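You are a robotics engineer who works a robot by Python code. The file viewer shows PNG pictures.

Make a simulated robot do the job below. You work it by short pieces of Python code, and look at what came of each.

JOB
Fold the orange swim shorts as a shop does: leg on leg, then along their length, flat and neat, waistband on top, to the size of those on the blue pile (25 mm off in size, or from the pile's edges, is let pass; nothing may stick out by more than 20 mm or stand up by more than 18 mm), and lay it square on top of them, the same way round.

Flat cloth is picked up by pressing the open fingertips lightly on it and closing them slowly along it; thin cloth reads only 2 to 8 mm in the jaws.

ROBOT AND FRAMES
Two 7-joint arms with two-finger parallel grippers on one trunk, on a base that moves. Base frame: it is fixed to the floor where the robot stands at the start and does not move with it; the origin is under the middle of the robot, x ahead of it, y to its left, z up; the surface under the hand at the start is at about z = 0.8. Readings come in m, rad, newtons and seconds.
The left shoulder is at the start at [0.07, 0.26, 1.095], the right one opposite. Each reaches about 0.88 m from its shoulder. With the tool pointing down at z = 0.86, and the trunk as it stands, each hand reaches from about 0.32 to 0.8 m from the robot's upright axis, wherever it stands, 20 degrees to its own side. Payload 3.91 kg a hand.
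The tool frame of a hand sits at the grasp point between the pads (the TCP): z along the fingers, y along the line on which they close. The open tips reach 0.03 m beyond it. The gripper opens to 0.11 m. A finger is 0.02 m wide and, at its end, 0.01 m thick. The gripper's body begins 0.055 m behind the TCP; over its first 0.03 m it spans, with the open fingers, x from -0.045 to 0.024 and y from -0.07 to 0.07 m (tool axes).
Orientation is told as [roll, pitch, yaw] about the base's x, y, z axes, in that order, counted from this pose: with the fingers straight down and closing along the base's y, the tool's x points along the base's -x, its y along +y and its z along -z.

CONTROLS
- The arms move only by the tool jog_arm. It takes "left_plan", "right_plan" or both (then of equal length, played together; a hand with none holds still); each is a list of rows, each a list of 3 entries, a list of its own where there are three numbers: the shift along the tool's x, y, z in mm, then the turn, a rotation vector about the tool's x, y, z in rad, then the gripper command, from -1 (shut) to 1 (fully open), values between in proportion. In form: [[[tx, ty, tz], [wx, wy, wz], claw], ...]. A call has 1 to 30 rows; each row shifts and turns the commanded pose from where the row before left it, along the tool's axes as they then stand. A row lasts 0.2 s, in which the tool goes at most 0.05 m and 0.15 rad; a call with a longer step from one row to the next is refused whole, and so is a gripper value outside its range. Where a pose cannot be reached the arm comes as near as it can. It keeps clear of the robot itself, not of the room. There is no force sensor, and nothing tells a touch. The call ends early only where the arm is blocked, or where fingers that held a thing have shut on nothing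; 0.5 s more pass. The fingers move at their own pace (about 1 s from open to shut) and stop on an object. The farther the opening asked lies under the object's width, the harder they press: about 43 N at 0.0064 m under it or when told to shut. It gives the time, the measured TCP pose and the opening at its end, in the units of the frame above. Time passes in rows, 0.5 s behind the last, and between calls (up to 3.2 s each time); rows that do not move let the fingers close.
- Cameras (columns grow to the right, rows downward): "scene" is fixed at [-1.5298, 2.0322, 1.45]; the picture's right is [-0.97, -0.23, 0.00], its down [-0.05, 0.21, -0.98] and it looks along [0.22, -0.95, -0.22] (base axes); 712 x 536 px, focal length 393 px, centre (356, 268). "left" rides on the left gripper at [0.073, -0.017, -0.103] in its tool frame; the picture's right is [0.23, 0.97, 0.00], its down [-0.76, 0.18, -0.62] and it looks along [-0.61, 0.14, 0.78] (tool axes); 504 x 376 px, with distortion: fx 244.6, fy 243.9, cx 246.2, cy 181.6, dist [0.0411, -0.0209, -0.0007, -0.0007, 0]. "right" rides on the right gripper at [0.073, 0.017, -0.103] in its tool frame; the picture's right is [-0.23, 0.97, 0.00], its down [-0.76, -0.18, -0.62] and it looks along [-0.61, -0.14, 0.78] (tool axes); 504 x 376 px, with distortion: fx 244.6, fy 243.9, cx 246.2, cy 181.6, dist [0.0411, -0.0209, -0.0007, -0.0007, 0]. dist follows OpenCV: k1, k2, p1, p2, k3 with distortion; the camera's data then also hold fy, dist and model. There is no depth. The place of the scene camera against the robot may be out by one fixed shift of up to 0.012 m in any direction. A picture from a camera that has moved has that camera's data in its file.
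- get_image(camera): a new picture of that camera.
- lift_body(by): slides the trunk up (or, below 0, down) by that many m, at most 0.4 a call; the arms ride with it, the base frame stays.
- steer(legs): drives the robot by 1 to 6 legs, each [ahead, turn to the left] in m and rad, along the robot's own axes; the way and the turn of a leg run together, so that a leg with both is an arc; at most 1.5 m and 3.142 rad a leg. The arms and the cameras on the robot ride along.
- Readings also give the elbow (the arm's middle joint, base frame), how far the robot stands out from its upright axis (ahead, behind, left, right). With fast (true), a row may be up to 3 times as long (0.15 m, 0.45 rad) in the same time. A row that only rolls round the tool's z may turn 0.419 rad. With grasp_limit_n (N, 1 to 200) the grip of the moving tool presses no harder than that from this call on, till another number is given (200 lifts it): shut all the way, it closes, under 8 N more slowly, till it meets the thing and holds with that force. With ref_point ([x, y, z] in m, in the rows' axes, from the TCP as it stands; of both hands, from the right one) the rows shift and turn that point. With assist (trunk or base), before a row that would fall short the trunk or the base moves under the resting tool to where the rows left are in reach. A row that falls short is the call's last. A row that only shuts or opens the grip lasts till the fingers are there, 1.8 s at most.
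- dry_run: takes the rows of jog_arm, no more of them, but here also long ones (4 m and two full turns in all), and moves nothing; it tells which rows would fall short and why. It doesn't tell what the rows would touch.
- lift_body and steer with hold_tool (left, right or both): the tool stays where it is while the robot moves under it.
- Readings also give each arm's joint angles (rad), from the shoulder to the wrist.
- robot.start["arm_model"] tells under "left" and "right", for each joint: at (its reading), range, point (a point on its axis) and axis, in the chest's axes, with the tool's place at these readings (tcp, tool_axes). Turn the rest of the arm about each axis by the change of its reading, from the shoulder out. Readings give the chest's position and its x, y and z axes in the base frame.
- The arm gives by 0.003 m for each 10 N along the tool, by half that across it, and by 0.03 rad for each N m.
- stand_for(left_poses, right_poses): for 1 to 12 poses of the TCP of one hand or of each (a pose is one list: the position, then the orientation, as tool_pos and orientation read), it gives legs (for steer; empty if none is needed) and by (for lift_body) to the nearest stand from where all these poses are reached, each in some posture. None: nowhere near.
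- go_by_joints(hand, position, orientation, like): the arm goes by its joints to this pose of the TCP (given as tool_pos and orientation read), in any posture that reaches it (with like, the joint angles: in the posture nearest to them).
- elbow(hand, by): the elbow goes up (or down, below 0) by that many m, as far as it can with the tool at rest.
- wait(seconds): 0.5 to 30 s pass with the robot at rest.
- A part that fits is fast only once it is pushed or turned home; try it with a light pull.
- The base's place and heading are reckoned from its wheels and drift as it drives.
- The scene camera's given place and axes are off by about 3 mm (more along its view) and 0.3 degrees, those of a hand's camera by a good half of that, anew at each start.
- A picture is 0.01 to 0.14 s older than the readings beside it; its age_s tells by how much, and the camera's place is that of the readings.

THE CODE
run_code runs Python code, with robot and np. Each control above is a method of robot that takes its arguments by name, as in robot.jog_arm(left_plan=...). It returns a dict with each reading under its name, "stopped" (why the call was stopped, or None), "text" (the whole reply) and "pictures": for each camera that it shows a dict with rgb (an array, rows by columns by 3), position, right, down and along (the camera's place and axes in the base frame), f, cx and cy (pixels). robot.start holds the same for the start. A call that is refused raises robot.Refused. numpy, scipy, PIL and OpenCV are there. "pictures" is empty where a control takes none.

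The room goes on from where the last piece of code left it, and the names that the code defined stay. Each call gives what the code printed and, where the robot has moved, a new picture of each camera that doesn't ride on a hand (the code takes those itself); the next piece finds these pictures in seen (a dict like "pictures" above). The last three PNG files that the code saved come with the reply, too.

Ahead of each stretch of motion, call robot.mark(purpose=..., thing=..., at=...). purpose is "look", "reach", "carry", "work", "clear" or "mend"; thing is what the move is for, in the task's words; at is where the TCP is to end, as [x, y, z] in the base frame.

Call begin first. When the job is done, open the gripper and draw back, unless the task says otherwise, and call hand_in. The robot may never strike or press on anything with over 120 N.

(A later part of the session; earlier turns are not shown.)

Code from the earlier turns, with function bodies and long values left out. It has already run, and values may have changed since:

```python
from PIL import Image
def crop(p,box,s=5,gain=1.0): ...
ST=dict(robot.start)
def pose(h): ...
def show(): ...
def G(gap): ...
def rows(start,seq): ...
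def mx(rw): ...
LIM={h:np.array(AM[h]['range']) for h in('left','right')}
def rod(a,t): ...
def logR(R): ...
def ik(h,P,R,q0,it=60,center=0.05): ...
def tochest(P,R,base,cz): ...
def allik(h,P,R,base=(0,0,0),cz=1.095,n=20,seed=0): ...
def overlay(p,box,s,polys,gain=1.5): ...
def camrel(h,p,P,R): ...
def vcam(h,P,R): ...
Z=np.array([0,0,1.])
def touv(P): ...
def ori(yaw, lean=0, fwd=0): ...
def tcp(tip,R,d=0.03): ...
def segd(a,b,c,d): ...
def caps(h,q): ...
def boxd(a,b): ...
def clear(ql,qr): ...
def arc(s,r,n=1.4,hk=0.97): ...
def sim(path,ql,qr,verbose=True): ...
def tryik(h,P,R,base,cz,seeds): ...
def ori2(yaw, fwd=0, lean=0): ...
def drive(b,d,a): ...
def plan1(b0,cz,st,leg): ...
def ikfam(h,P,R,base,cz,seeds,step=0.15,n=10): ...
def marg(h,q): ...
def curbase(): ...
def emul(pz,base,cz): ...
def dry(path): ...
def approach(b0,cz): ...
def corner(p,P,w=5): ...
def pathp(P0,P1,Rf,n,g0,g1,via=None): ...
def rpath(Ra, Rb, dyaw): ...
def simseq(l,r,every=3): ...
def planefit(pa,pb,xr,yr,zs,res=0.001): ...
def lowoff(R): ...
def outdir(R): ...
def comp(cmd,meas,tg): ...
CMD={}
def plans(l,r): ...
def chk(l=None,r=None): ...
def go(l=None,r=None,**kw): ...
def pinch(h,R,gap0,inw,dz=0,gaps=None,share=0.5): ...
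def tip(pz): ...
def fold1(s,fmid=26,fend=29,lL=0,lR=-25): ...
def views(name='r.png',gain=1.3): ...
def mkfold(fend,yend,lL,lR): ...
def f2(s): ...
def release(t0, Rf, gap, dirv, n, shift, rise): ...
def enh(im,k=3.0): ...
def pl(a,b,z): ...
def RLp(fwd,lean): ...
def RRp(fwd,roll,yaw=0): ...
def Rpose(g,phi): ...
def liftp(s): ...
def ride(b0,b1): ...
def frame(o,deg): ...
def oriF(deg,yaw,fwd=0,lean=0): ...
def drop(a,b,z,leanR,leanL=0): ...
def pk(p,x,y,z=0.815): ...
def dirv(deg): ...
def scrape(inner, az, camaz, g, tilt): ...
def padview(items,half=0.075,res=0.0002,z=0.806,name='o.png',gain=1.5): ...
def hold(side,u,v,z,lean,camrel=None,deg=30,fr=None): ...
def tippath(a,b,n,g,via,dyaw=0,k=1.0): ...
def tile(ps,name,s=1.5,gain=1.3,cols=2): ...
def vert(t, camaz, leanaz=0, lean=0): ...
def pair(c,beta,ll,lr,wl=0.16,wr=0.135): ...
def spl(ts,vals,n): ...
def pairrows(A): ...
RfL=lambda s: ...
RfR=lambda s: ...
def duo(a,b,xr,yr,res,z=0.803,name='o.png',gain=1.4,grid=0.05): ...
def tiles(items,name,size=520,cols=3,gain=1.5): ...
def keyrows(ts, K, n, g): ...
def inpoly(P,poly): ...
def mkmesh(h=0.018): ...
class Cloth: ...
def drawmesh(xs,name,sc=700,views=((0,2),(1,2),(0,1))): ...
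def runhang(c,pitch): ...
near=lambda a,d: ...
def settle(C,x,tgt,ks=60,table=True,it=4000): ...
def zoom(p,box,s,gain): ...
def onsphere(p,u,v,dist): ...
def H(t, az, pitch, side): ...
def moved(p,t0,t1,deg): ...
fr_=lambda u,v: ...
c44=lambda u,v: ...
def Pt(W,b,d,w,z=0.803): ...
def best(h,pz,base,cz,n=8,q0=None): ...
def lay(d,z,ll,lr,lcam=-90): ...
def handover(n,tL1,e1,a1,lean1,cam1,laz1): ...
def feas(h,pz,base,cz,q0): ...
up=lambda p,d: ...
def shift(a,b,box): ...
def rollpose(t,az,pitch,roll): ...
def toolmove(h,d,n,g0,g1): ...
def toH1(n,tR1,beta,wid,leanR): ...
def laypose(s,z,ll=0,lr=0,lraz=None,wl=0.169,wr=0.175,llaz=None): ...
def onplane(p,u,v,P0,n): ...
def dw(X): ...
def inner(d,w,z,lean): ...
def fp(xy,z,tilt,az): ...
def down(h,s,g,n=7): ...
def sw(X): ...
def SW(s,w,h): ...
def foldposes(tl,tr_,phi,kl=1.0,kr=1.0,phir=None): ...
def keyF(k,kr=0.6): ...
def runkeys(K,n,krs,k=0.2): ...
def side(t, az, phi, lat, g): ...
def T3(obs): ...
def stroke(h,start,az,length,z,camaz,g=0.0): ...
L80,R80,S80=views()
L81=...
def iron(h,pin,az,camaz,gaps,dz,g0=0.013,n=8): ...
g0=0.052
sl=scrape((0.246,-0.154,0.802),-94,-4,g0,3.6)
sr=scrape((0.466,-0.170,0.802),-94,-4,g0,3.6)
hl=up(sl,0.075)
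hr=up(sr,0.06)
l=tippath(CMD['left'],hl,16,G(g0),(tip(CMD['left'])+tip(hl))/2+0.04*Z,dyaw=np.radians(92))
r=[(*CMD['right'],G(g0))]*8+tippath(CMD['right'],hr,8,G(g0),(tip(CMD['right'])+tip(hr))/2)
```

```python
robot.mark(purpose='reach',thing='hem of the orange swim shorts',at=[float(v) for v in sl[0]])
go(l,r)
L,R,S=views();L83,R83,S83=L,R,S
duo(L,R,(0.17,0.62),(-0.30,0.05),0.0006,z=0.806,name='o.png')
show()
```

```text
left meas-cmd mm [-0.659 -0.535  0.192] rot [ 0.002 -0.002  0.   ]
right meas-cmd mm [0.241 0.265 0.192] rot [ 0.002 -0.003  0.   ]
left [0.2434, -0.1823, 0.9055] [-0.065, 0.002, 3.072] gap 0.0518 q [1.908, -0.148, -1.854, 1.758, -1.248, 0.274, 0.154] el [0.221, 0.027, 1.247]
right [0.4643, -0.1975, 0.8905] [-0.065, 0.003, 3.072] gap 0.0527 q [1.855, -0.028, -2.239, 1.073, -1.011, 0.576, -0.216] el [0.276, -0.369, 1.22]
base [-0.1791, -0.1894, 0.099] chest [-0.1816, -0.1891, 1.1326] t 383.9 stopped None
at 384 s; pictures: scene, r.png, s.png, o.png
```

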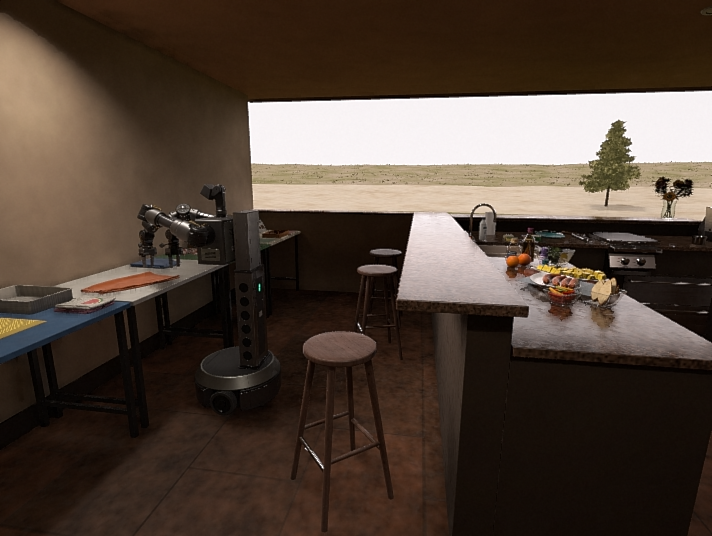

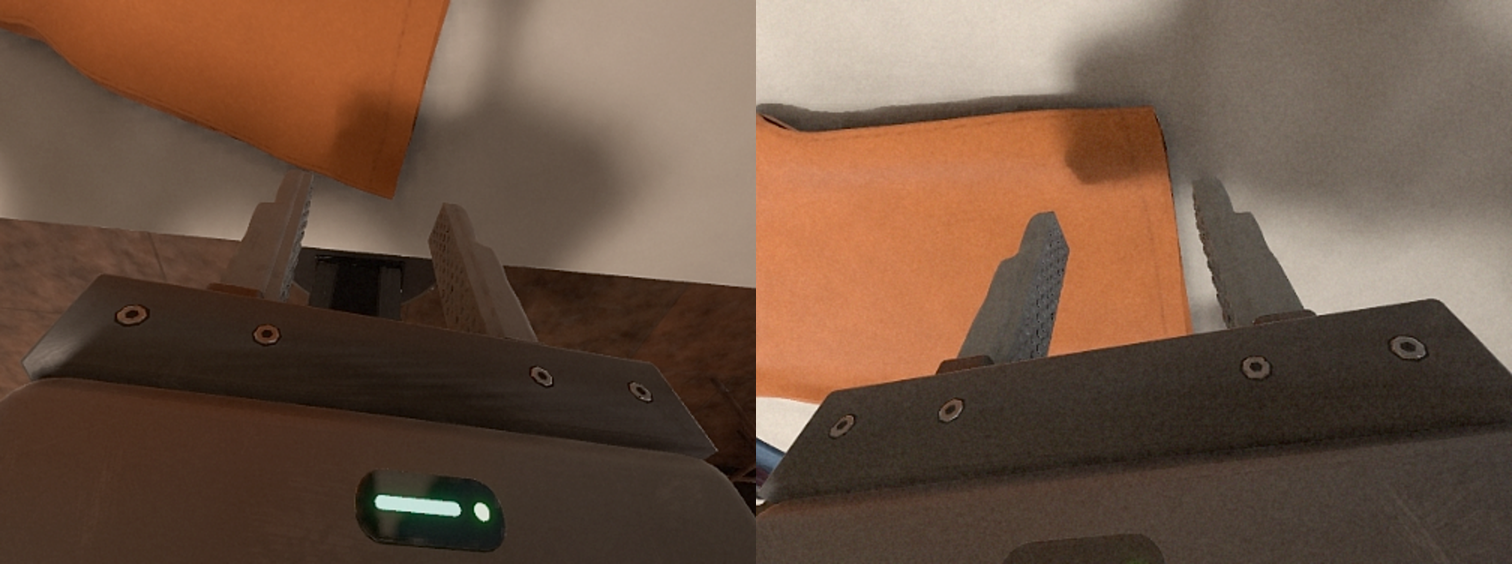

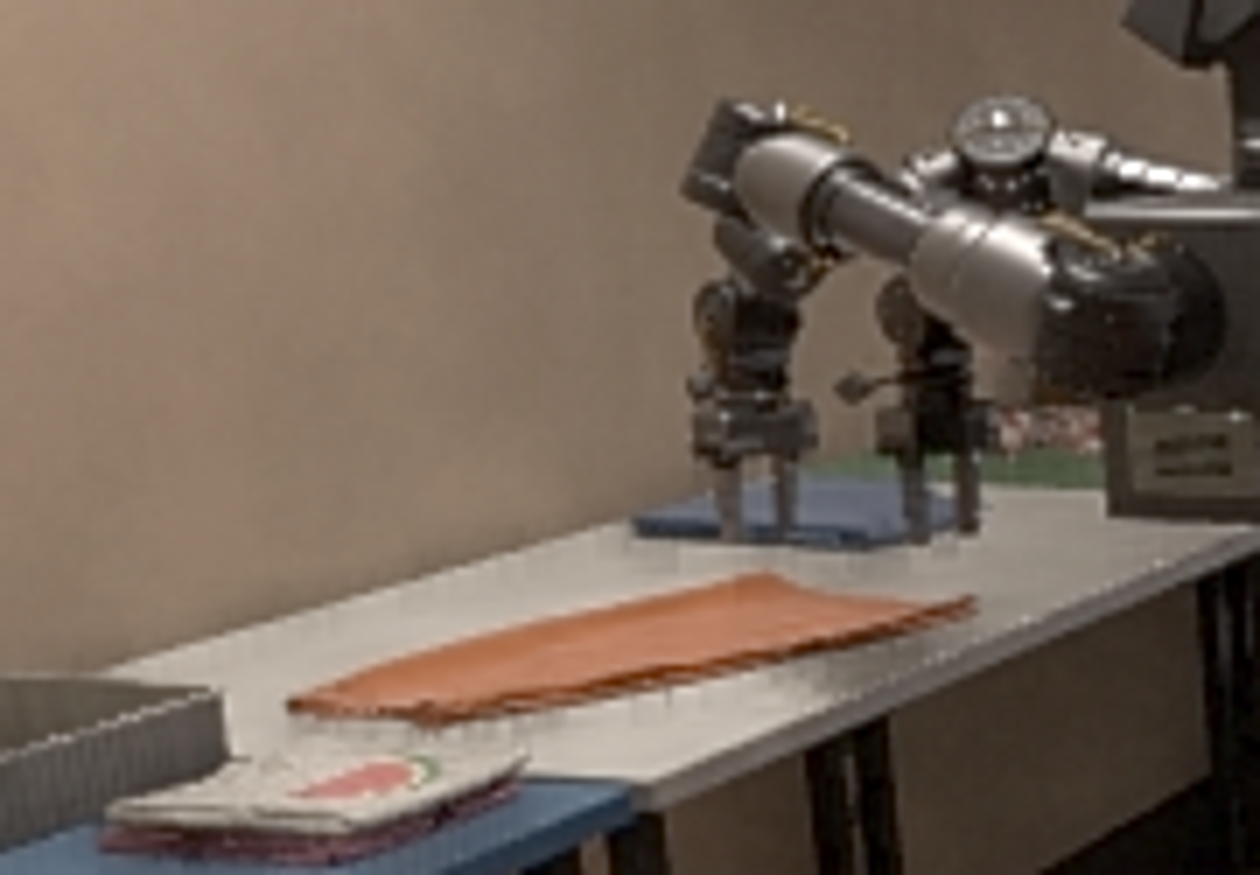

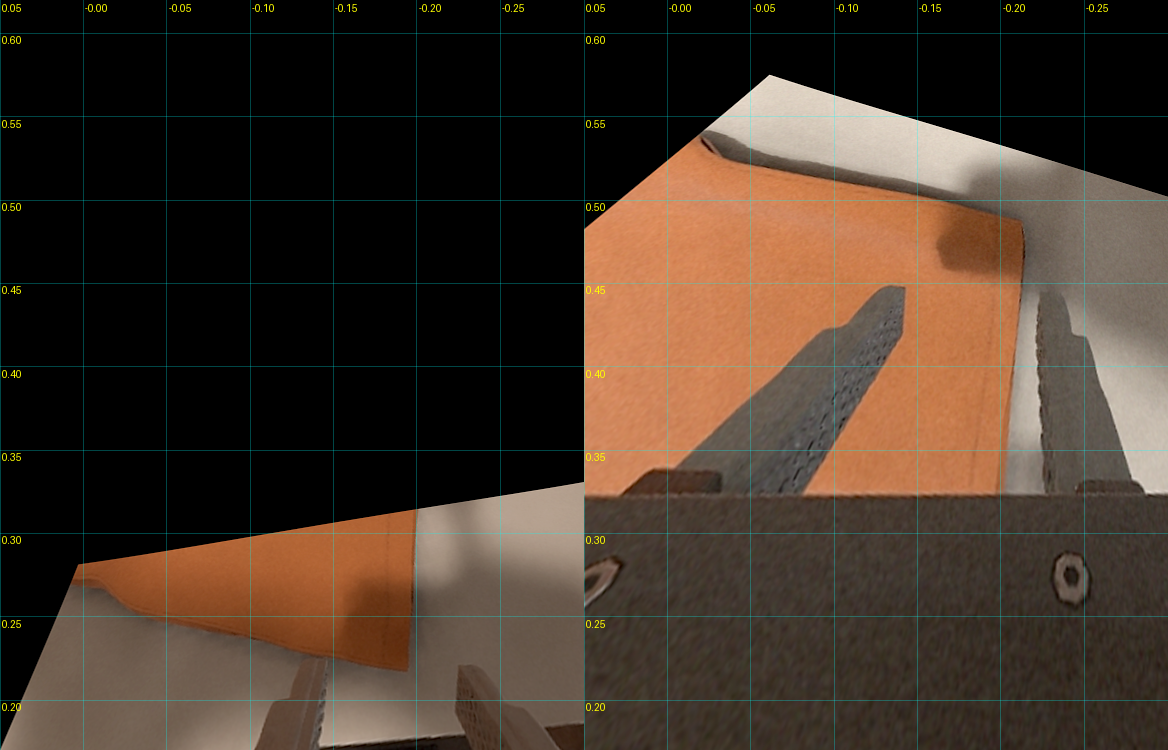

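```python
g0=0.058
sl=scrape((0.247,-0.154,0.8022),-94,-4,g0,4.6);sr=scrape((0.467,-0.171,0.8022),-94,-4,g0,4.6)
l=tippath(CMD['left'],up(sl,0.008),5,G(g0),(tip(CMD['left'])+tip(up(sl,0.008)))/2)+[(*up(sl,0.003),G(g0)),(*sl,G(g0))]
r=tippath(CMD['right'],up(sr,0.008),5,G(g0),(tip(CMD['right'])+tip(up(sr,0.008)))/2)+[(*up(sr,0.003),G(g0)),(*sr,G(g0))]
print(mx(rows(CMD['left'],l)),mx(rows(CMD['right'],r)))
if chk(l,r): go(l,r)
L,R,S=views();L84,R84=L,R
show()
```

```text
(np.float64(15.72673812333632), np.float64(0.00406)) (np.float64(12.262120575169696), np.float64(0.00406))
every row is in reach
left meas-cmd mm [-0.216  0.136  3.022] rot [-0.003 -0.002  0.   ]
right meas-cmd mm [ 0.084 -0.464  3.422] rot [-0.001 -0.007  0.002]
left [0.2446, -0.1851, 0.8328] [-0.077, 0.002, 3.072] gap 0.0578 q [1.766, -0.197, -1.958, 1.684, -1.206, 0.152, 0.124] el [0.231, 0.011, 1.192]
right [0.4649, -0.2027, 0.8332] [-0.08, 0.007, 3.074] gap 0.0578 q [1.749, -0.012, -2.248, 1.052, -0.949, 0.492, -0.225] el [0.285, -0.375, 1.181]
base [-0.1791, -0.1894, 0.099] chest [-0.1831, -0.1888, 1.133] t 385.6 stopped None
at 386 s; pictures: scene, r.png, s.png
```

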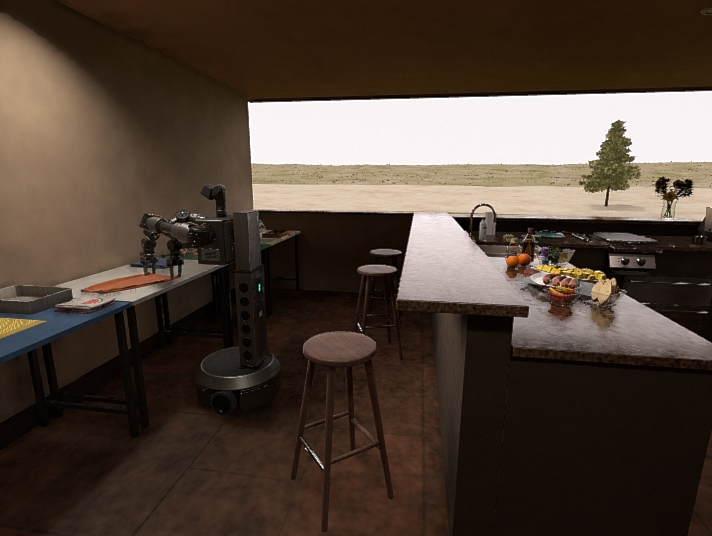

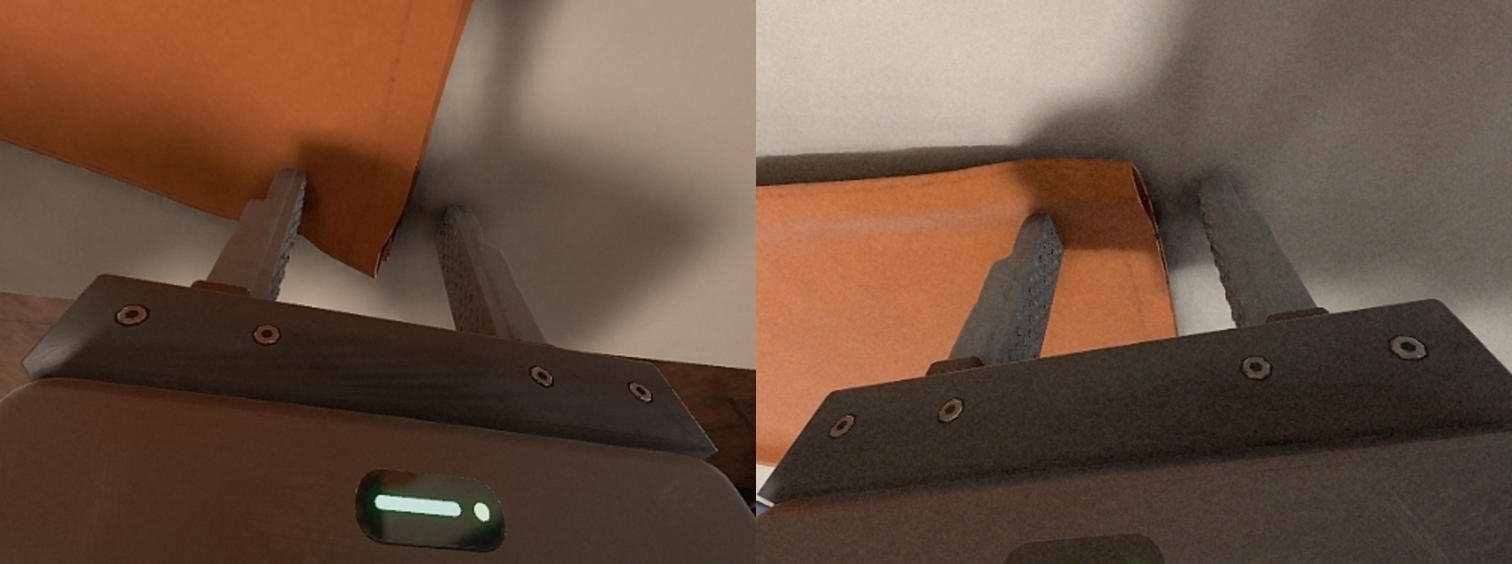

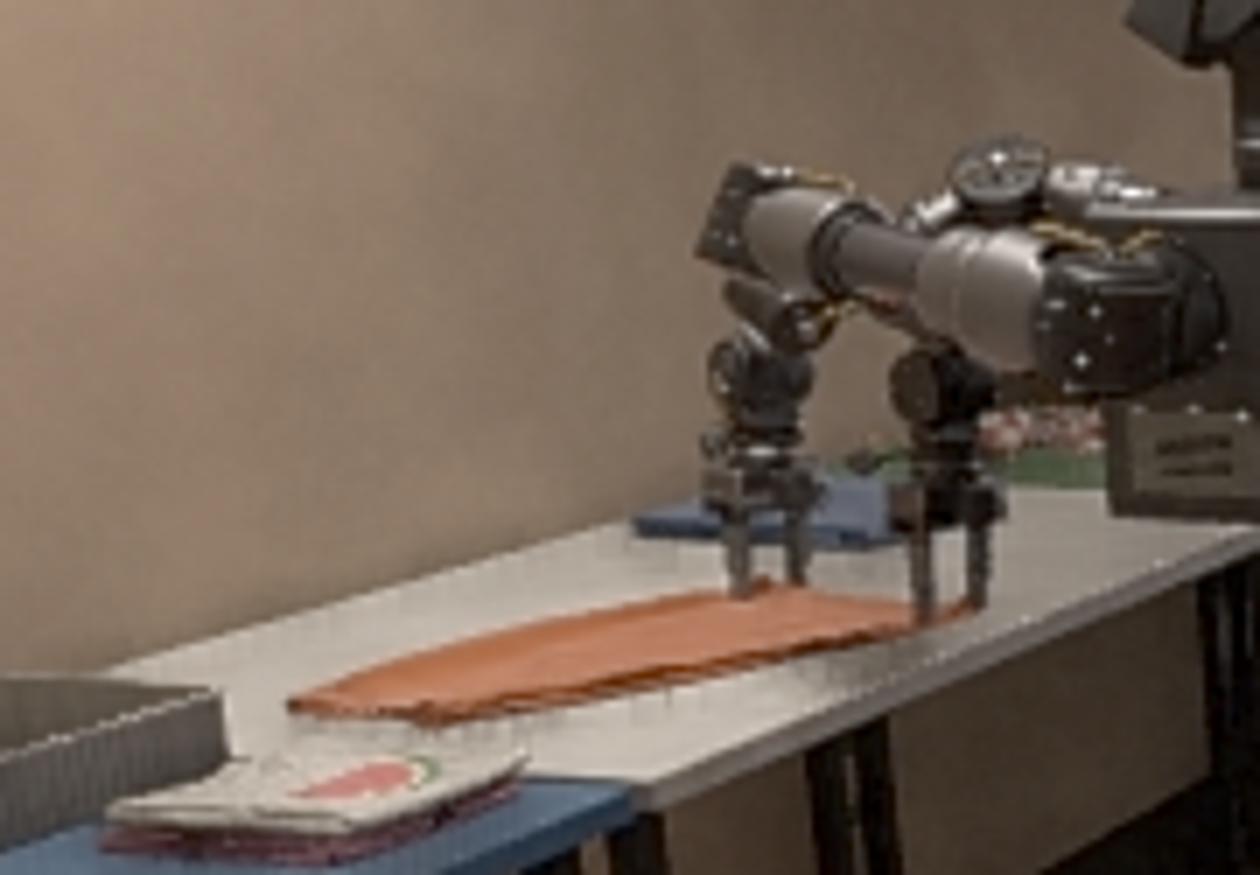

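```python
robot.mark(purpose='reach',thing='hem of the orange swim shorts',at=[0.247,-0.158,0.833])
l=pinch('left',sl[1],g0,-dirv(-94),dz=0.0008);r=pinch('right',sr[1],g0,-dirv(-94),dz=0.0008)
go(l,r)
L,R,S=views();L85,R85=L,R
tile([zoom(L,(150,70,330,220),5,1.5),zoom(R,(150,70,330,220),5,1.5)]).save('z.png') if False else None
show()
a=crop(L,(150,70,330,220),4,1.6);b=crop(R,(150,70,330,220),4,1.6);W=Image.new('RGB',(a.width*2,a.height));W.paste(a,(0,0));W.paste(b,(a.width,0));W.save('z.png')
```

```text
left meas-cmd mm [-0.299 -1.998  3.122] rot [-0.    -0.002  0.001]
right meas-cmd mm [-0.599 -1.198  2.922] rot [ 0.005 -0.004  0.003]
left [0.2464, -0.1603, 0.8337] [-0.08, 0.002, 3.073] gap 0.0046 q [1.78, -0.138, -1.977, 1.749, -1.187, 0.14, 0.124] el [0.234, 0.033, 1.198]
right [0.4661, -0.1765, 0.8335] [-0.086, 0.004, 3.075] gap 0.0089 q [1.731, -0.086, -2.258, 0.958, -0.956, 0.538, -0.229] el [0.28, -0.348, 1.174]
base [-0.1791, -0.1894, 0.099] chest [-0.1827, -0.1896, 1.1331] t 387.7 stopped None
at 388 s; pictures: scene, r.png, s.png, z.png
```

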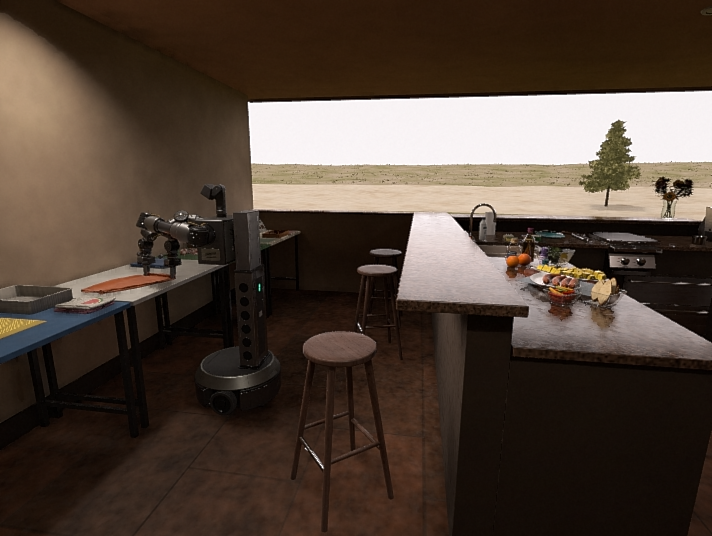

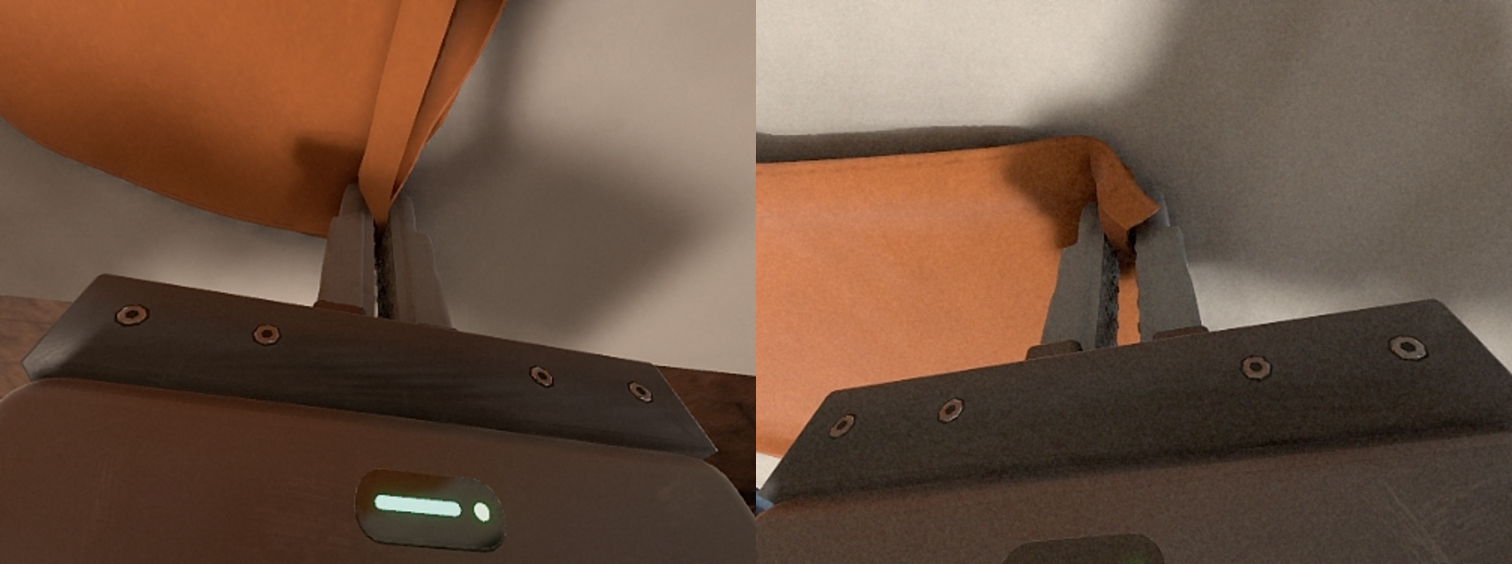

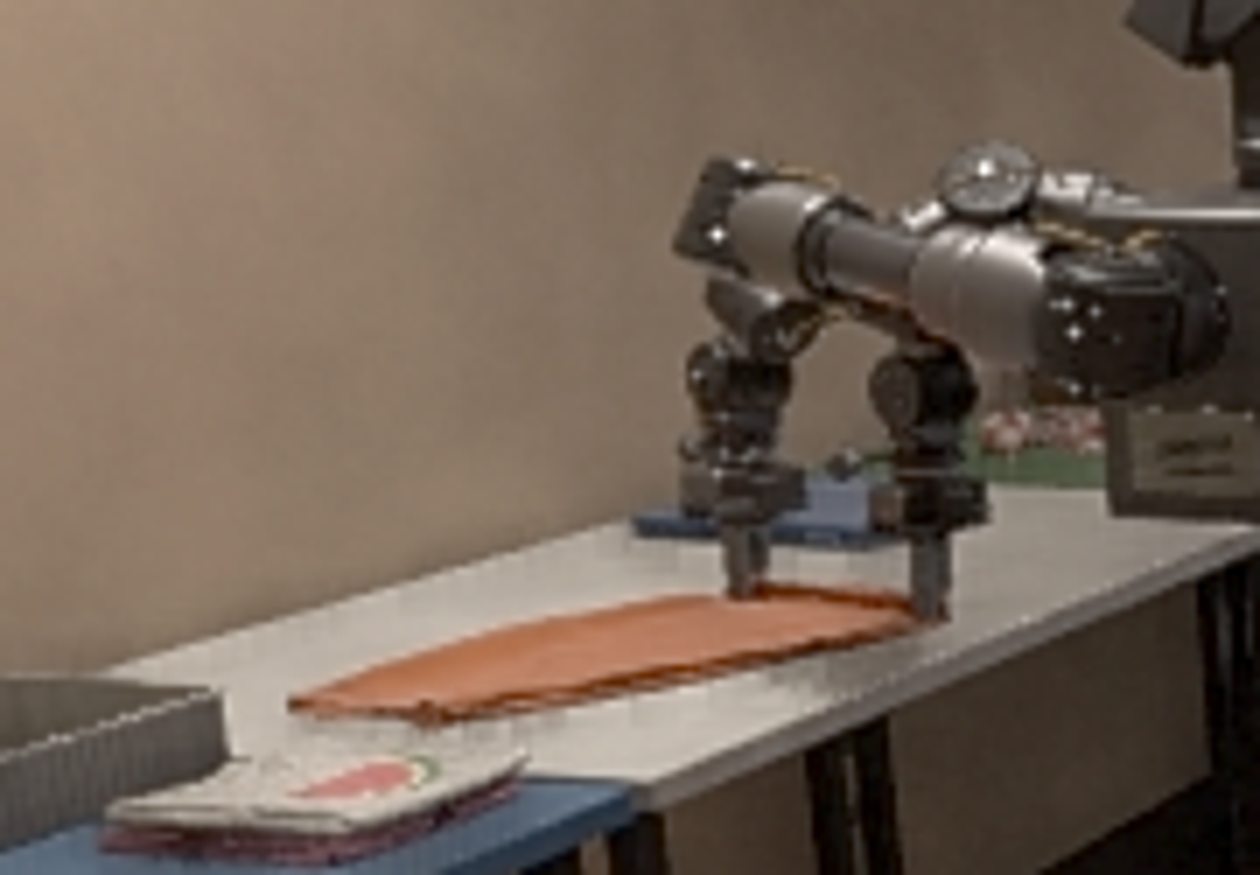

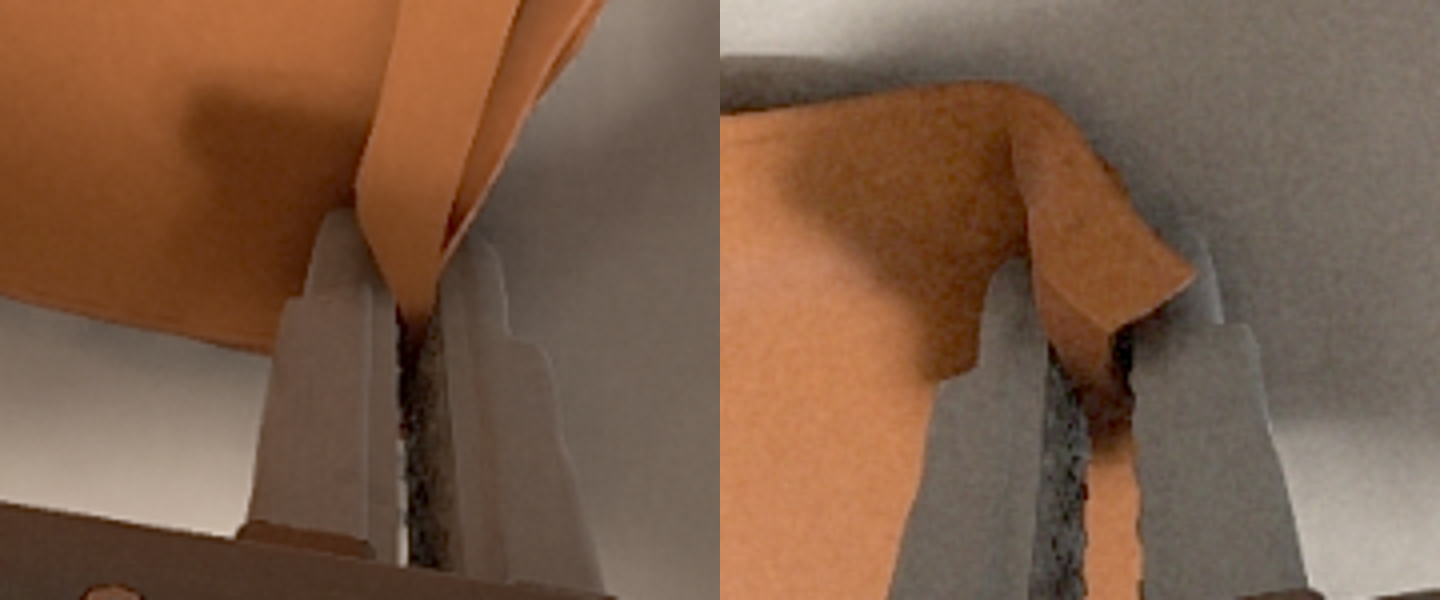

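```python
U=dirv(86);V=dirv(-4)
tl0,tr0=tip(pose('left')),tip(pose('right'))
print(tl0@U,tl0@V,tr0@U,tr0@V)
vl,vr=tl0@V,tr0@V
def hp(u,z,lean,dl=0,dr=0,du=0):
    return vert(U*u+V*(vl+dl)+Z*z,-4,-94,lean),vert(U*(u+du)+V*(vr+dr)+Z*z,-4,-94,lean)
def arcbase(b,d,a,s=1):
    x,y,h=b;a_=a*s;d_=d*s
    c=d_ if abs(a_)<1e-6 else 2*d_/a_*np.sin(a_/2)
    return (x+c*np.cos(h+a_/2),y+c*np.sin(h+a_/2),h+a_)
b0=curbase();cz=ST['chest position'][2]
for (d,a) in [(0.127,0.634)]:
    b1=arcbase(b0,d,a);print(b1,np.degrees(b1[2]))
    path=[('a%d'%i,b0,cz,*hp(u,z,le,0,0.01)) for i,(u,z,le) in enumerate([(-0.14,0.805,-4),(-0.13,0.85,-4),(-0.11,0.88,-4)])]
    path+=[('b%.1f'%s,arcbase(b0,d,a,s),cz,*hp(-0.11,0.88,-4,0,0.01)) for s in (0.25,0.5,0.75,1)]
    path+=[('c%d'%i,b1,cz,*hp(u,z,le,0,0.012)) for i,(u,z,le) in enumerate([(-0.06,0.925,0),(0.02,0.945,5),(0.09,0.92,15),(0.14,0.87,25),(0.17,0.82,32),(0.22,0.83,32),(0.24,0.9,20)])]
    sim(path,ST['left_joint angles'],ST['right_joint angles'])
print(LIM['left'].T,LIM['right'].T)
```

```text
-0.140324010096 0.2570386266278363 -0.14097936989386026 0.4773878783367187
(np.float64(-0.06486734781642096), np.float64(-0.13893391424570248), 0.733) 41.99780638308934
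a0 L 0.000 0.00 [ 1.79 -0.13 -1.99  1.77 -1.16  0.14  0.14] R 0.000 0.00 [ 1.66 -0.12 -2.1   0.77 -1.17  0.47 -0.44] arm 0.053 chest 0.215
a1 L 0.000 0.00 [ 1.91 -0.1  -1.97  1.83 -1.14  0.23  0.16] R 0.000 0.00 [ 1.74 -0.14 -2.13  0.76 -1.2   0.56 -0.42] arm 0.052 chest 0.210
a2 L 0.000 0.00 [ 1.99 -0.04 -1.96  1.89 -1.13  0.28  0.16] R 0.000 0.00 [ 1.8  -0.22 -2.25  0.71 -1.15  0.72 -0.37] arm 0.043 chest 0.210
b0.2 L 0.000 0.00 [ 2.   -0.21 -1.91  1.83 -1.13  0.31  0.12] R 0.000 0.00 [ 1.85  0.18 -2.02  1.3  -1.19  0.38 -0.11] arm 0.093 chest 0.172
b0.5 L 0.000 0.00 [ 2.02 -0.38 -1.85  1.76 -1.13  0.33  0.08] R 0.000 0.00 [ 1.9   0.49 -2.    1.7  -1.19  0.25  0.12] arm 0.093 chest 0.125
b0.8 L 0.031 0.09 [ 1.77 -0.38 -1.57  1.78 -1.45  0.15 -0.04] R 0.000 0.00 [ 1.95  0.77 -2.01  2.02 -1.24  0.15  0.29] arm 0.109 chest 0.100
b1.0 L 0.107 0.11 [ 1.84 -0.38 -1.55  1.83 -1.45  0.3  -0.12] R 0.000 0.00 [ 2.03  1.07 -2.02  2.3  -1.33  0.1   0.44] arm 0.128 chest 0.077
c0 L 0.040 0.03 [ 1.89 -0.38 -1.48  1.79 -1.45  0.3  -0.16] R 0.000 0.00 [ 2.15  0.85 -2.08  2.16 -1.31  0.27  0.49] arm 0.113 chest 0.081
c1 L 0.000 0.00 [ 2.1  -0.24 -1.73  1.85 -1.05  0.43 -0.2 ] R 0.000 0.00 [ 2.15  0.55 -2.14  1.88 -1.28  0.43  0.46] arm 0.095 chest 0.123
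c2 L 0.000 0.00 [ 1.94 -0.01 -1.79  1.85 -1.01  0.41 -0.43] R 0.000 0.00 [ 2.05  0.21 -2.28  1.47 -1.3   0.62  0.32] arm 0.095 chest 0.188
c3 L 0.000 0.00 [ 1.74  0.15 -1.81  1.75 -1.    0.43 -0.69] R 0.002 0.01 [ 1.83 -0.15 -2.55  0.9  -1.45  0.89 -0.01] arm 0.081 chest 0.238
c4 L 0.000 0.00 [ 1.59  0.22 -1.81  1.6  -1.    0.47 -0.91] R 0.030 0.11 [ 1.71 -0.2  -2.55  0.8  -1.45  0.82  0.01] arm 0.071 chest 0.239
c5 L 0.000 0.00 [ 1.63  0.26 -1.85  1.5  -1.04  0.58 -1.04] R 0.052 0.18 [ 1.71 -0.25 -2.55  0.71 -1.45  0.84 -0.01] arm 0.067 chest 0.234
c6 L 0.000 0.00 [ 1.86  0.23 -1.89  1.6  -1.09  0.56 -0.92] R 0.032 0.10 [ 1.82 -0.26 -2.55  0.64 -1.45  0.94 -0.07] arm 0.062 chest 0.229
[[-1.152 -0.401 -2.566  0.035 -1.466 -2.007 -3.002]
 [ 2.967  2.566  2.566  2.513  1.466  2.007  3.002]] [[-1.152 -0.401 -2.566  0.035 -1.466 -2.007 -3.002]
 [ 2.967  2.566  2.566  2.513  1.466  2.007  3.002]]
at 388 s; pictures: none, as the robot has not moved
```

```python
import itertools,time
keys=[(-0.03,0.935,0),(0.02,0.945,5),(0.09,0.92,15),(0.14,0.87,24),(0.17,0.82,30),(0.22,0.83,30)]
ql0=np.array([2.1,-0.24,-1.73,1.85,-1.05,0.43,-0.2]);qr0=np.array([2.15,0.55,-2.14,1.88,-1.28,0.43,0.46])
out=[];t0=time.time()
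for x,y,h in itertools.product((-0.10,-0.05,0.0,0.05),(-0.2,-0.15,-0.1,-0.05,0.0),(20,30,40,50)):
    if np.hypot(x-0.2,y-0.272)<0.37: continue
    ql,qr=ql0,qr0;el=[];er=[]
    for k in keys:
        a,b=hp(*k,0,0.012)
        ql,e1,m1=feas('left',a,(x,y,h),cz,ql);qr,e2,m2=feas('right',b,(x,y,h),cz,qr);el.append(e1);er.append(e2)
    out.append((max(el)+max(er),x,y,h,np.round(el,3),np.round(er,3)))
out.sort(key=lambda a:a[0])
for o in out[:14]:print(o)
print(time.time()-t0)
```

```text
(np.float64(0.024862794271210274), 0.05, -0.15, 50, array([0.008, 0.   , 0.   , 0.   , 0.   , 0.   ]), array([0.014, 0.   , 0.   , 0.   , 0.   , 0.017]))
(np.float64(0.041532713033231035), 0.05, -0.1, 40, array([0.022, 0.   , 0.   , 0.   , 0.   , 0.   ]), array([0.001, 0.   , 0.   , 0.   , 0.   , 0.019]))
(np.float64(0.060964035924795185), 0.0, -0.15, 50, array([0.023, 0.   , 0.   , 0.   , 0.   , 0.   ]), array([0.   , 0.   , 0.   , 0.   , 0.   , 0.038]))
(np.float64(0.06213074947859457), 0.05, -0.2, 50, array([0., 0., 0., 0., 0., 0.]), array([0.   , 0.   , 0.   , 0.   , 0.016, 0.062]))
(np.float64(0.065743299463078), 0.0, -0.1, 40, array([0.027, 0.   , 0.   , 0.   , 0.   , 0.   ]), array([0.   , 0.   , 0.   , 0.   , 0.   , 0.039]))
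(np.float64(0.06961446137946327), 0.05, -0.15, 40, array([0., 0., 0., 0., 0., 0.]), array([0.   , 0.   , 0.   , 0.   , 0.019, 0.07 ]))
(np.float64(0.07495186901052978), 0.0, -0.05, 40, array([0.075, 0.   , 0.   , 0.   , 0.   , 0.   ]), array([0., 0., 0., 0., 0., 0.]))
(np.float64(0.07853501350773796), 0.0, -0.1, 50, array([0.071, 0.   , 0.   , 0.   , 0.   , 0.   ]), array([0.008, 0.   , 0.   , 0.   , 0.   , 0.   ]))
(np.float64(0.08204084959999298), 0.0, -0.15, 40, array([0., 0., 0., 0., 0., 0.]), array([0.   , 0.   , 0.   , 0.   , 0.049, 0.082]))
(np.float64(0.08764041211281207), 0.0, -0.05, 30, array([0.032, 0.   , 0.   , 0.   , 0.   , 0.   ]), array([0.   , 0.   , 0.   , 0.   , 0.005, 0.056]))
(np.float64(0.09197503941134796), 0.05, -0.1, 30, array([0., 0., 0., 0., 0., 0.]), array([0.   , 0.   , 0.   , 0.   , 0.042, 0.092]))
(np.float64(0.10028771688629756), -0.05, -0.1, 40, array([0.036, 0.   , 0.   , 0.   , 0.   , 0.   ]), array([0.   , 0.   , 0.   , 0.   , 0.023, 0.064]))
(np.float64(0.10262038531142374), -0.05, -0.05, 30, array([0.035, 0.   , 0.   , 0.   , 0.   , 0.   ]), array([0.   , 0.   , 0.   , 0.   , 0.04 , 0.068]))
(np.float64(0.10394288513920921), -0.05, -0.2, 50, array([0., 0., 0., 0., 0., 0.]), array([0.   , 0.   , 0.   , 0.005, 0.06 , 0.104]))
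5.92721700668335
at 388 s; pictures: none, as the robot has not moved
```

```python
def laykeys(farhand,lat=0):
    Up=dirv(94);Vp=dirv(4);F=np.array([0.782,-0.367,0])
    ks=[]
    for d,z,le in [(0.265,1.075,10),(0.21,1.0,15),(0.15,0.925,22),(0.09,0.868,28),(0.042,0.845,32)]:
        pf=vert(F-Vp*0.03-Up*d+Z*z,4,-86,le);pn=vert(F-Vp*0.245-Up*d+Z*z,4,-86,le)
        if lat:
            Rr=rod(pf[1][:,1]*np.sign(pf[1][:,1]@Up),-np.radians(lat))@pf[1];pf=(tcp(tip(pf),Rr),Rr)
        ks.append((pf,pn) if farhand=='left' else (pn,pf))
    return ks
t0=time.time()
for fh,grid in (('left',itertools.product((0.0,0.06,0.12),(-0.4,-0.33,-0.26,-0.19),(-45,-30,-15),(1.15,1.25))),('right',itertools.product((0.0,0.06,0.12),(-0.55,-0.48,-0.41,-0.33),(-15,0,15),(1.15,1.25)))):
    out=[];ks=laykeys(fh)
    for x,y,h,c in grid:
        if np.hypot(x-0.287,y+0.77)<0.35: continue
        ql,qr=np.array(ST['left_joint angles']),np.array(ST['right_joint angles']);el=[];er=[]
        for a,b in ks:
            ql,e1,m1=feas('left',a,(x,y,h),c,ql);qr,e2,m2=feas('right',b,(x,y,h),c,qr);el.append(e1);er.append(e2)
        out.append((round(max(el)+max(er),3),x,y,h,c,np.round(el,3),np.round(er,3)))
    out.sort(key=lambda a:a[0]);print(fh)
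    for o in out[:10]:print(o)
print(time.time()-t0)
```

```text
left
(np.float64(0.137), 0.12, -0.33, -15, 1.25, array([0.068, 0.   , 0.   , 0.   , 0.   ]), array([0.   , 0.   , 0.   , 0.001, 0.069]))
(np.float64(0.139), 0.12, -0.33, -15, 1.15, array([0.079, 0.   , 0.   , 0.   , 0.   ]), array([0.  , 0.  , 0.  , 0.  , 0.06]))
(np.float64(0.14), 0.12, -0.19, -30, 1.25, array([0.101, 0.04 , 0.   , 0.   , 0.   ]), array([0.   , 0.   , 0.   , 0.   , 0.039]))
(np.float64(0.142), 0.12, -0.4, -15, 1.25, array([0.011, 0.   , 0.   , 0.   , 0.   ]), array([0.   , 0.   , 0.   , 0.064, 0.132]))
(np.float64(0.143), 0.12, -0.26, -15, 1.15, array([0.143, 0.056, 0.   , 0.   , 0.   ]), array([0., 0., 0., 0., 0.]))
(np.float64(0.144), 0.12, -0.26, -15, 1.25, array([0.136, 0.056, 0.   , 0.   , 0.   ]), array([0.   , 0.   , 0.   , 0.   , 0.008]))
(np.float64(0.151), 0.12, -0.19, -30, 1.15, array([0.119, 0.06 , 0.   , 0.   , 0.   ]), array([0.   , 0.   , 0.   , 0.   , 0.032]))
(np.float64(0.154), 0.12, -0.4, -15, 1.15, array([0.03, 0.  , 0.  , 0.  , 0.  ]), array([0.   , 0.   , 0.   , 0.054, 0.124]))
(np.float64(0.159), 0.12, -0.33, -30, 1.25, array([0., 0., 0., 0., 0.]), array([0.   , 0.   , 0.009, 0.095, 0.159]))
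(np.float64(0.178), 0.12, -0.26, -30, 1.25, array([0.08, 0.  , 0.  , 0.  , 0.  ]), array([0.   , 0.   , 0.   , 0.035, 0.098]))
right
(np.float64(0.174), 0.12, -0.41, 15, 1.15, array([0.157, 0.078, 0.   , 0.   , 0.   ]), array([0.   , 0.   , 0.   , 0.   , 0.018]))
(np.float64(0.187), 0.12, -0.41, 0, 1.15, array([0.054, 0.   , 0.   , 0.   , 0.   ]), array([0.   , 0.   , 0.   , 0.065, 0.133]))
(np.float64(0.205), 0.06, -0.48, 15, 1.15, array([0.103, 0.035, 0.   , 0.   , 0.   ]), array([0.012, 0.   , 0.018, 0.061, 0.102]))
(np.float64(0.205), 0.12, -0.41, 0, 1.25, array([0.062, 0.   , 0.   , 0.   , 0.   ]), array([0.   , 0.   , 0.   , 0.072, 0.143]))
(np.float64(0.21), 0.12, -0.33, 0, 1.15, array([0.149, 0.072, 0.   , 0.   , 0.   ]), array([0.   , 0.   , 0.   , 0.002, 0.061]))
(np.float64(0.216), 0.12, -0.41, 15, 1.25, array([0.183, 0.083, 0.   , 0.   , 0.   ]), array([0.   , 0.   , 0.   , 0.   , 0.033]))
(np.float64(0.22), 0.12, -0.33, 0, 1.25, array([0.157, 0.098, 0.   , 0.   , 0.   ]), array([0.   , 0.   , 0.   , 0.012, 0.064]))
(np.float64(0.225), 0.06, -0.48, 0, 1.15, array([0., 0., 0., 0., 0.]), array([0.11 , 0.091, 0.091, 0.165, 0.225]))
(np.float64(0.232), 0.12, -0.33, 15, 1.15, array([0.232, 0.184, 0.098, 0.   , 0.   ]), array([0., 0., 0., 0., 0.]))
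(np.float64(0.233), 0.06, -0.48, 0, 1.25, array([0., 0., 0., 0., 0.]), array([0.058, 0.075, 0.092, 0.172, 0.233]))
9.900115966796875
at 388 s; pictures: none, as the robot has not moved
```

```python
def laykeys(farhand,leans=(40,38,35,32,30),lat=0):
    Up=dirv(94);Vp=dirv(4);F=np.array([0.782,-0.367,0])
    ks=[]
    for (d,z),le in zip([(0.265,1.075),(0.21,1.0),(0.15,0.925),(0.09,0.868),(0.042,0.845)],leans):
        pf=vert(F-Vp*0.03-Up*d+Z*z,4,-86,le);pn=vert(F-Vp*0.245-Up*d+Z*z,4,-86,le)
        if lat:
            Rr=rod(pf[1][:,1]*np.sign(pf[1][:,1]@Up),-np.radians(lat))@pf[1];pf=(tcp(tip(pf),Rr),Rr)
        ks.append((pf,pn) if farhand=='left' else (pn,pf))
    return ks
print(laykeys('left',lat=10)[-1][0][1][:,2])
t0=time.time()
for fh,grid in (('left',itertools.product((0.06,0.12,0.16),(-0.33,-0.26,-0.19,-0.12),(-45,-30,-15),(1.15,1.22))),('right',itertools.product((0.06,0.12,0.16),(-0.44,-0.38,-0.32,-0.26),(-15,0,15),(1.15,1.22)))):
    out=[];ks=laykeys(fh)
    for x,y,h,c in grid:
        if np.hypot(x-0.287,y+0.77)<0.35: continue
        ql,qr=np.array(ST['left_joint angles']),np.array(ST['right_joint angles']);el=[];er=[]
        for a,b in ks:
            ql,e1,m1=feas('left',a,(x,y,h),c,ql);qr,e2,m2=feas('right',b,(x,y,h),c,qr);el.append(e1);er.append(e2)
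        out.append((round(max(el)+max(er),3),x,y,h,c,np.round(el,3),np.round(er,3)))
    out.sort(key=lambda a:a[0]);print(fh)
    for o in out[:12]:print(o)
print(time.time()-t0)
```

```text
[ 0.208 -0.479 -0.853]
left
(np.float64(0.0), 0.16, -0.26, -15, 1.15, array([0., 0., 0., 0., 0.]), array([0., 0., 0., 0., 0.]))
(np.float64(0.0), 0.16, -0.26, -15, 1.22, array([0., 0., 0., 0., 0.]), array([0., 0., 0., 0., 0.]))
(np.float64(0.002), 0.12, -0.26, -15, 1.22, array([0.002, 0.   , 0.   , 0.   , 0.   ]), array([0., 0., 0., 0., 0.]))
(np.float64(0.007), 0.12, -0.26, -15, 1.15, array([0.007, 0.   , 0.   , 0.   , 0.   ]), array([0., 0., 0., 0., 0.]))
(np.float64(0.01), 0.16, -0.19, -30, 1.15, array([0., 0., 0., 0., 0.]), array([0.  , 0.  , 0.  , 0.  , 0.01]))
(np.float64(0.017), 0.16, -0.19, -30, 1.22, array([0., 0., 0., 0., 0.]), array([0.   , 0.   , 0.   , 0.   , 0.017]))
(np.float64(0.021), 0.12, -0.19, -30, 1.15, array([0., 0., 0., 0., 0.]), array([0.   , 0.   , 0.   , 0.   , 0.021]))
(np.float64(0.025), 0.16, -0.12, -30, 1.22, array([0.025, 0.   , 0.   , 0.   , 0.   ]), array([0., 0., 0., 0., 0.]))
(np.float64(0.027), 0.12, -0.19, -30, 1.22, array([0., 0., 0., 0., 0.]), array([0.   , 0.   , 0.   , 0.   , 0.027]))
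(np.float64(0.04), 0.16, -0.12, -45, 1.15, array([0., 0., 0., 0., 0.]), array([0.   , 0.   , 0.   , 0.013, 0.04 ]))
(np.float64(0.043), 0.16, -0.12, -30, 1.15, array([0.043, 0.   , 0.   , 0.   , 0.   ]), array([0., 0., 0., 0., 0.]))
(np.float64(0.044), 0.12, -0.12, -30, 1.22, array([0.044, 0.   , 0.   , 0.   , 0.   ]), array([0., 0., 0., 0., 0.]))
right
(np.float64(0.012), 0.16, -0.44, 15, 1.22, array([0., 0., 0., 0., 0.]), array([0.012, 0.   , 0.   , 0.   , 0.003]))
(np.float64(0.012), 0.16, -0.32, 0, 1.22, array([0., 0., 0., 0., 0.]), array([0.001, 0.   , 0.   , 0.   , 0.012]))
(np.float64(0.024), 0.16, -0.32, 0, 1.15, array([0., 0., 0., 0., 0.]), array([0.024, 0.   , 0.   , 0.   , 0.006]))
(np.float64(0.034), 0.12, -0.44, 15, 1.22, array([0., 0., 0., 0., 0.]), array([0.034, 0.009, 0.001, 0.011, 0.03 ]))
(np.float64(0.039), 0.16, -0.44, 15, 1.15, array([0., 0., 0., 0., 0.]), array([0.039, 0.002, 0.   , 0.   , 0.   ]))
(np.float64(0.042), 0.12, -0.32, 0, 1.22, array([0., 0., 0., 0., 0.]), array([0.022, 0.006, 0.002, 0.013, 0.042]))
(np.float64(0.044), 0.12, -0.32, 0, 1.15, array([0., 0., 0., 0., 0.]), array([0.044, 0.02 , 0.008, 0.011, 0.044]))
(np.float64(0.061), 0.12, -0.44, 15, 1.15, array([0., 0., 0., 0., 0.]), array([0.061, 0.027, 0.009, 0.012, 0.026]))
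(np.float64(0.069), 0.16, -0.26, -15, 1.15, array([0., 0., 0., 0., 0.]), array([0.028, 0.012, 0.021, 0.045, 0.069]))
(np.float64(0.073), 0.16, -0.26, -15, 1.22, array([0., 0., 0., 0., 0.]), array([0.011, 0.002, 0.021, 0.049, 0.073]))
(np.float64(0.076), 0.16, -0.38, 15, 1.22, array([0.055, 0.   , 0.   , 0.   , 0.   ]), array([0.021, 0.   , 0.   , 0.   , 0.   ]))
(np.float64(0.079), 0.16, -0.38, 0, 1.15, array([0., 0., 0., 0., 0.]), array([0.027, 0.006, 0.   , 0.04 , 0.079]))
10.747368574142456
at 388 s; pictures: none, as the robot has not moved
```

```python
t0=time.time()
for lat in (10,16):
    out=[];ks=laykeys('right',(42,38,34,30,27),lat)
    for x,y,h,c in itertools.product((0.06,0.09,0.12),(-0.42,-0.38,-0.34,-0.30),(-8,0,8),(1.2,)):
        if np.hypot(x-0.287,y+0.77)<0.35: continue
        ql,qr=np.array(ST['left_joint angles']),np.array(ST['right_joint angles']);el=[];er=[];mm=[]
        for a,b in ks:
            ql,e1,m1=feas('left',a,(x,y,h),c,ql);qr,e2,m2=feas('right',b,(x,y,h),c,qr);el.append(e1);er.append(e2);mm.append(clear(ql,qr)[0])
        out.append((round(max(el)+max(er),3),x,y,h,c,np.round(el,3),np.round(er,3),np.round(mm,3)))
    out.sort(key=lambda a:a[0]);print(lat)
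    for o in out[:10]:print(o)
print(time.time()-t0)
print(robot.start['text'][:1500])
```

```text
10
(np.float64(0.0), 0.12, -0.38, 8, 1.2, array([0., 0., 0., 0., 0.]), array([0., 0., 0., 0., 0.]), array([0.018, 0.024, 0.025, 0.022, 0.017]))
(np.float64(0.0), 0.12, -0.34, 0, 1.2, array([0., 0., 0., 0., 0.]), array([0., 0., 0., 0., 0.]), array([-0.001,  0.007,  0.009,  0.006, -0.005]))
(np.float64(0.003), 0.09, -0.38, 8, 1.2, array([0., 0., 0., 0., 0.]), array([0.003, 0.   , 0.   , 0.   , 0.   ]), array([ 0.007,  0.015,  0.017,  0.01 , -0.009]))
(np.float64(0.007), 0.12, -0.3, 0, 1.2, array([0.007, 0.   , 0.   , 0.   , 0.   ]), array([0., 0., 0., 0., 0.]), array([0.008, 0.012, 0.015, 0.014, 0.01 ]))
(np.float64(0.008), 0.12, -0.42, 8, 1.2, array([0., 0., 0., 0., 0.]), array([0.   , 0.   , 0.   , 0.   , 0.008]), array([0.012, 0.018, 0.018, 0.011, 0.006]))
(np.float64(0.017), 0.09, -0.3, 0, 1.2, array([0.017, 0.   , 0.   , 0.   , 0.   ]), array([0., 0., 0., 0., 0.]), array([-0.009, -0.001,  0.003, -0.001, -0.015]))
(np.float64(0.019), 0.06, -0.38, 8, 1.2, array([0., 0., 0., 0., 0.]), array([0.012, 0.   , 0.   , 0.001, 0.019]), array([-0.007, -0.001, -0.002, -0.032, -0.025]))
(np.float64(0.021), 0.09, -0.34, 0, 1.2, array([0., 0., 0., 0., 0.]), array([0.   , 0.   , 0.   , 0.   , 0.021]), array([-0.018, -0.007, -0.007, -0.022, -0.009]))
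(np.float64(0.024), 0.12, -0.3, -8, 1.2, array([0., 0., 0., 0., 0.]), array([0.   , 0.   , 0.   , 0.002, 0.024]), array([-0.026, -0.016, -0.013, -0.019, -0.004]))
(np.float64(0.025), 0.09, -0.3, -8, 1.2, array([0., 0., 0., 0., 0.]), array([0.   , 0.   , 0.   , 0.025, 0.   ]), array([-0.055, -0.04 , -0.047, -0.021,  0.025]))
16
(np.float64(0.0), 0.06, -0.38, 0, 1.2, array([0., 0., 0., 0., 0.]), array([0., 0., 0., 0., 0.]), array([-0.032, -0.023, -0.026,  0.034,  0.031]))
(np.float64(0.0), 0.06, -0.38, 8, 1.2, array([0., 0., 0., 0., 0.]), array([0., 0., 0., 0., 0.]), array([-0.006,  0.005,  0.007,  0.003, -0.016]))
(np.float64(0.0), 0.06, -0.34, 0, 1.2, array([0., 0., 0., 0., 0.]), array([0., 0., 0., 0., 0.]), array([-0.025, -0.013, -0.011, -0.021,  0.034]))
(np.float64(0.0), 0.06, -0.3, -8, 1.2, array([0., 0., 0., 0., 0.]), array([0., 0., 0., 0., 0.]), array([-0.057, -0.042, -0.05 ,  0.015,  0.014]))
(np.float64(0.0), 0.09, -0.38, 8, 1.2, array([0., 0., 0., 0., 0.]), array([0., 0., 0., 0., 0.]), array([0.006, 0.013, 0.012, 0.011, 0.009]))
(np.float64(0.0), 0.09, -0.34, -8, 1.2, array([0., 0., 0., 0., 0.]), array([0., 0., 0., 0., 0.]), array([-0.035, -0.026, -0.027,  0.03 ,  0.03 ]))
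(np.float64(0.0), 0.09, -0.34, 0, 1.2, array([0., 0., 0., 0., 0.]), array([0., 0., 0., 0., 0.]), array([-0.01 , -0.002, -0.   , -0.001, -0.006]))
(np.float64(0.0), 0.09, -0.3, -8, 1.2, array([0., 0., 0., 0., 0.]), array([0., 0., 0., 0., 0.]), array([-0.03 , -0.019, -0.016, -0.016,  0.031]))
(np.float64(0.0), 0.12, -0.42, 8, 1.2, array([0., 0., 0., 0., 0.]), array([0., 0., 0., 0., 0.]), array([0.007, 0.01 , 0.009, 0.008, 0.004]))
(np.float64(0.0), 0.12, -0.38, 8, 1.2, array([0., 0., 0., 0., 0.]), array([0., 0., 0., 0., 0.]), array([0.013, 0.015, 0.014, 0.013, 0.012]))
6.406250476837158
time_s: 0.0
left_tool_pos: [0.5508, 0.1652, 1.0787]
left_orientation: [0.002, 0.0, 0.005]
left_finger_gap: 0.1099
left_joint angles: [2.354, 0.222, -2.149, 1.485, -1.292, 0.785, 2.723]
left_elbow: [0.348, 0.318, 1.347]
right_tool_pos: [0.3592, -0.1445, 1.0441]
right_orientation: [0.002, -0.002, 0.0]
right_finger_gap: 0.1099
right_joint angles: [2.283, 0.44, -1.606, 2.309, -1.299, 0.648, -2.761]
right_elbow: [0.34, -0.393, 1.326]
trunk travel left (down, up): [-0.605, 0.335]
robot x, y, heading: [-0.0018, -0.0007, 0.001]
stands out: [0.6, 0.28, 0.4, 0.46]
chest position: [0.0002, -0.0001, 1.0948]
chest axes: [[1.0, 0.0, -0.0002], [0.0, 1.0, 0.0], [0.0002, 0.0, 1.0]]
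at 388 s; pictures: none, as the robot has not moved
```

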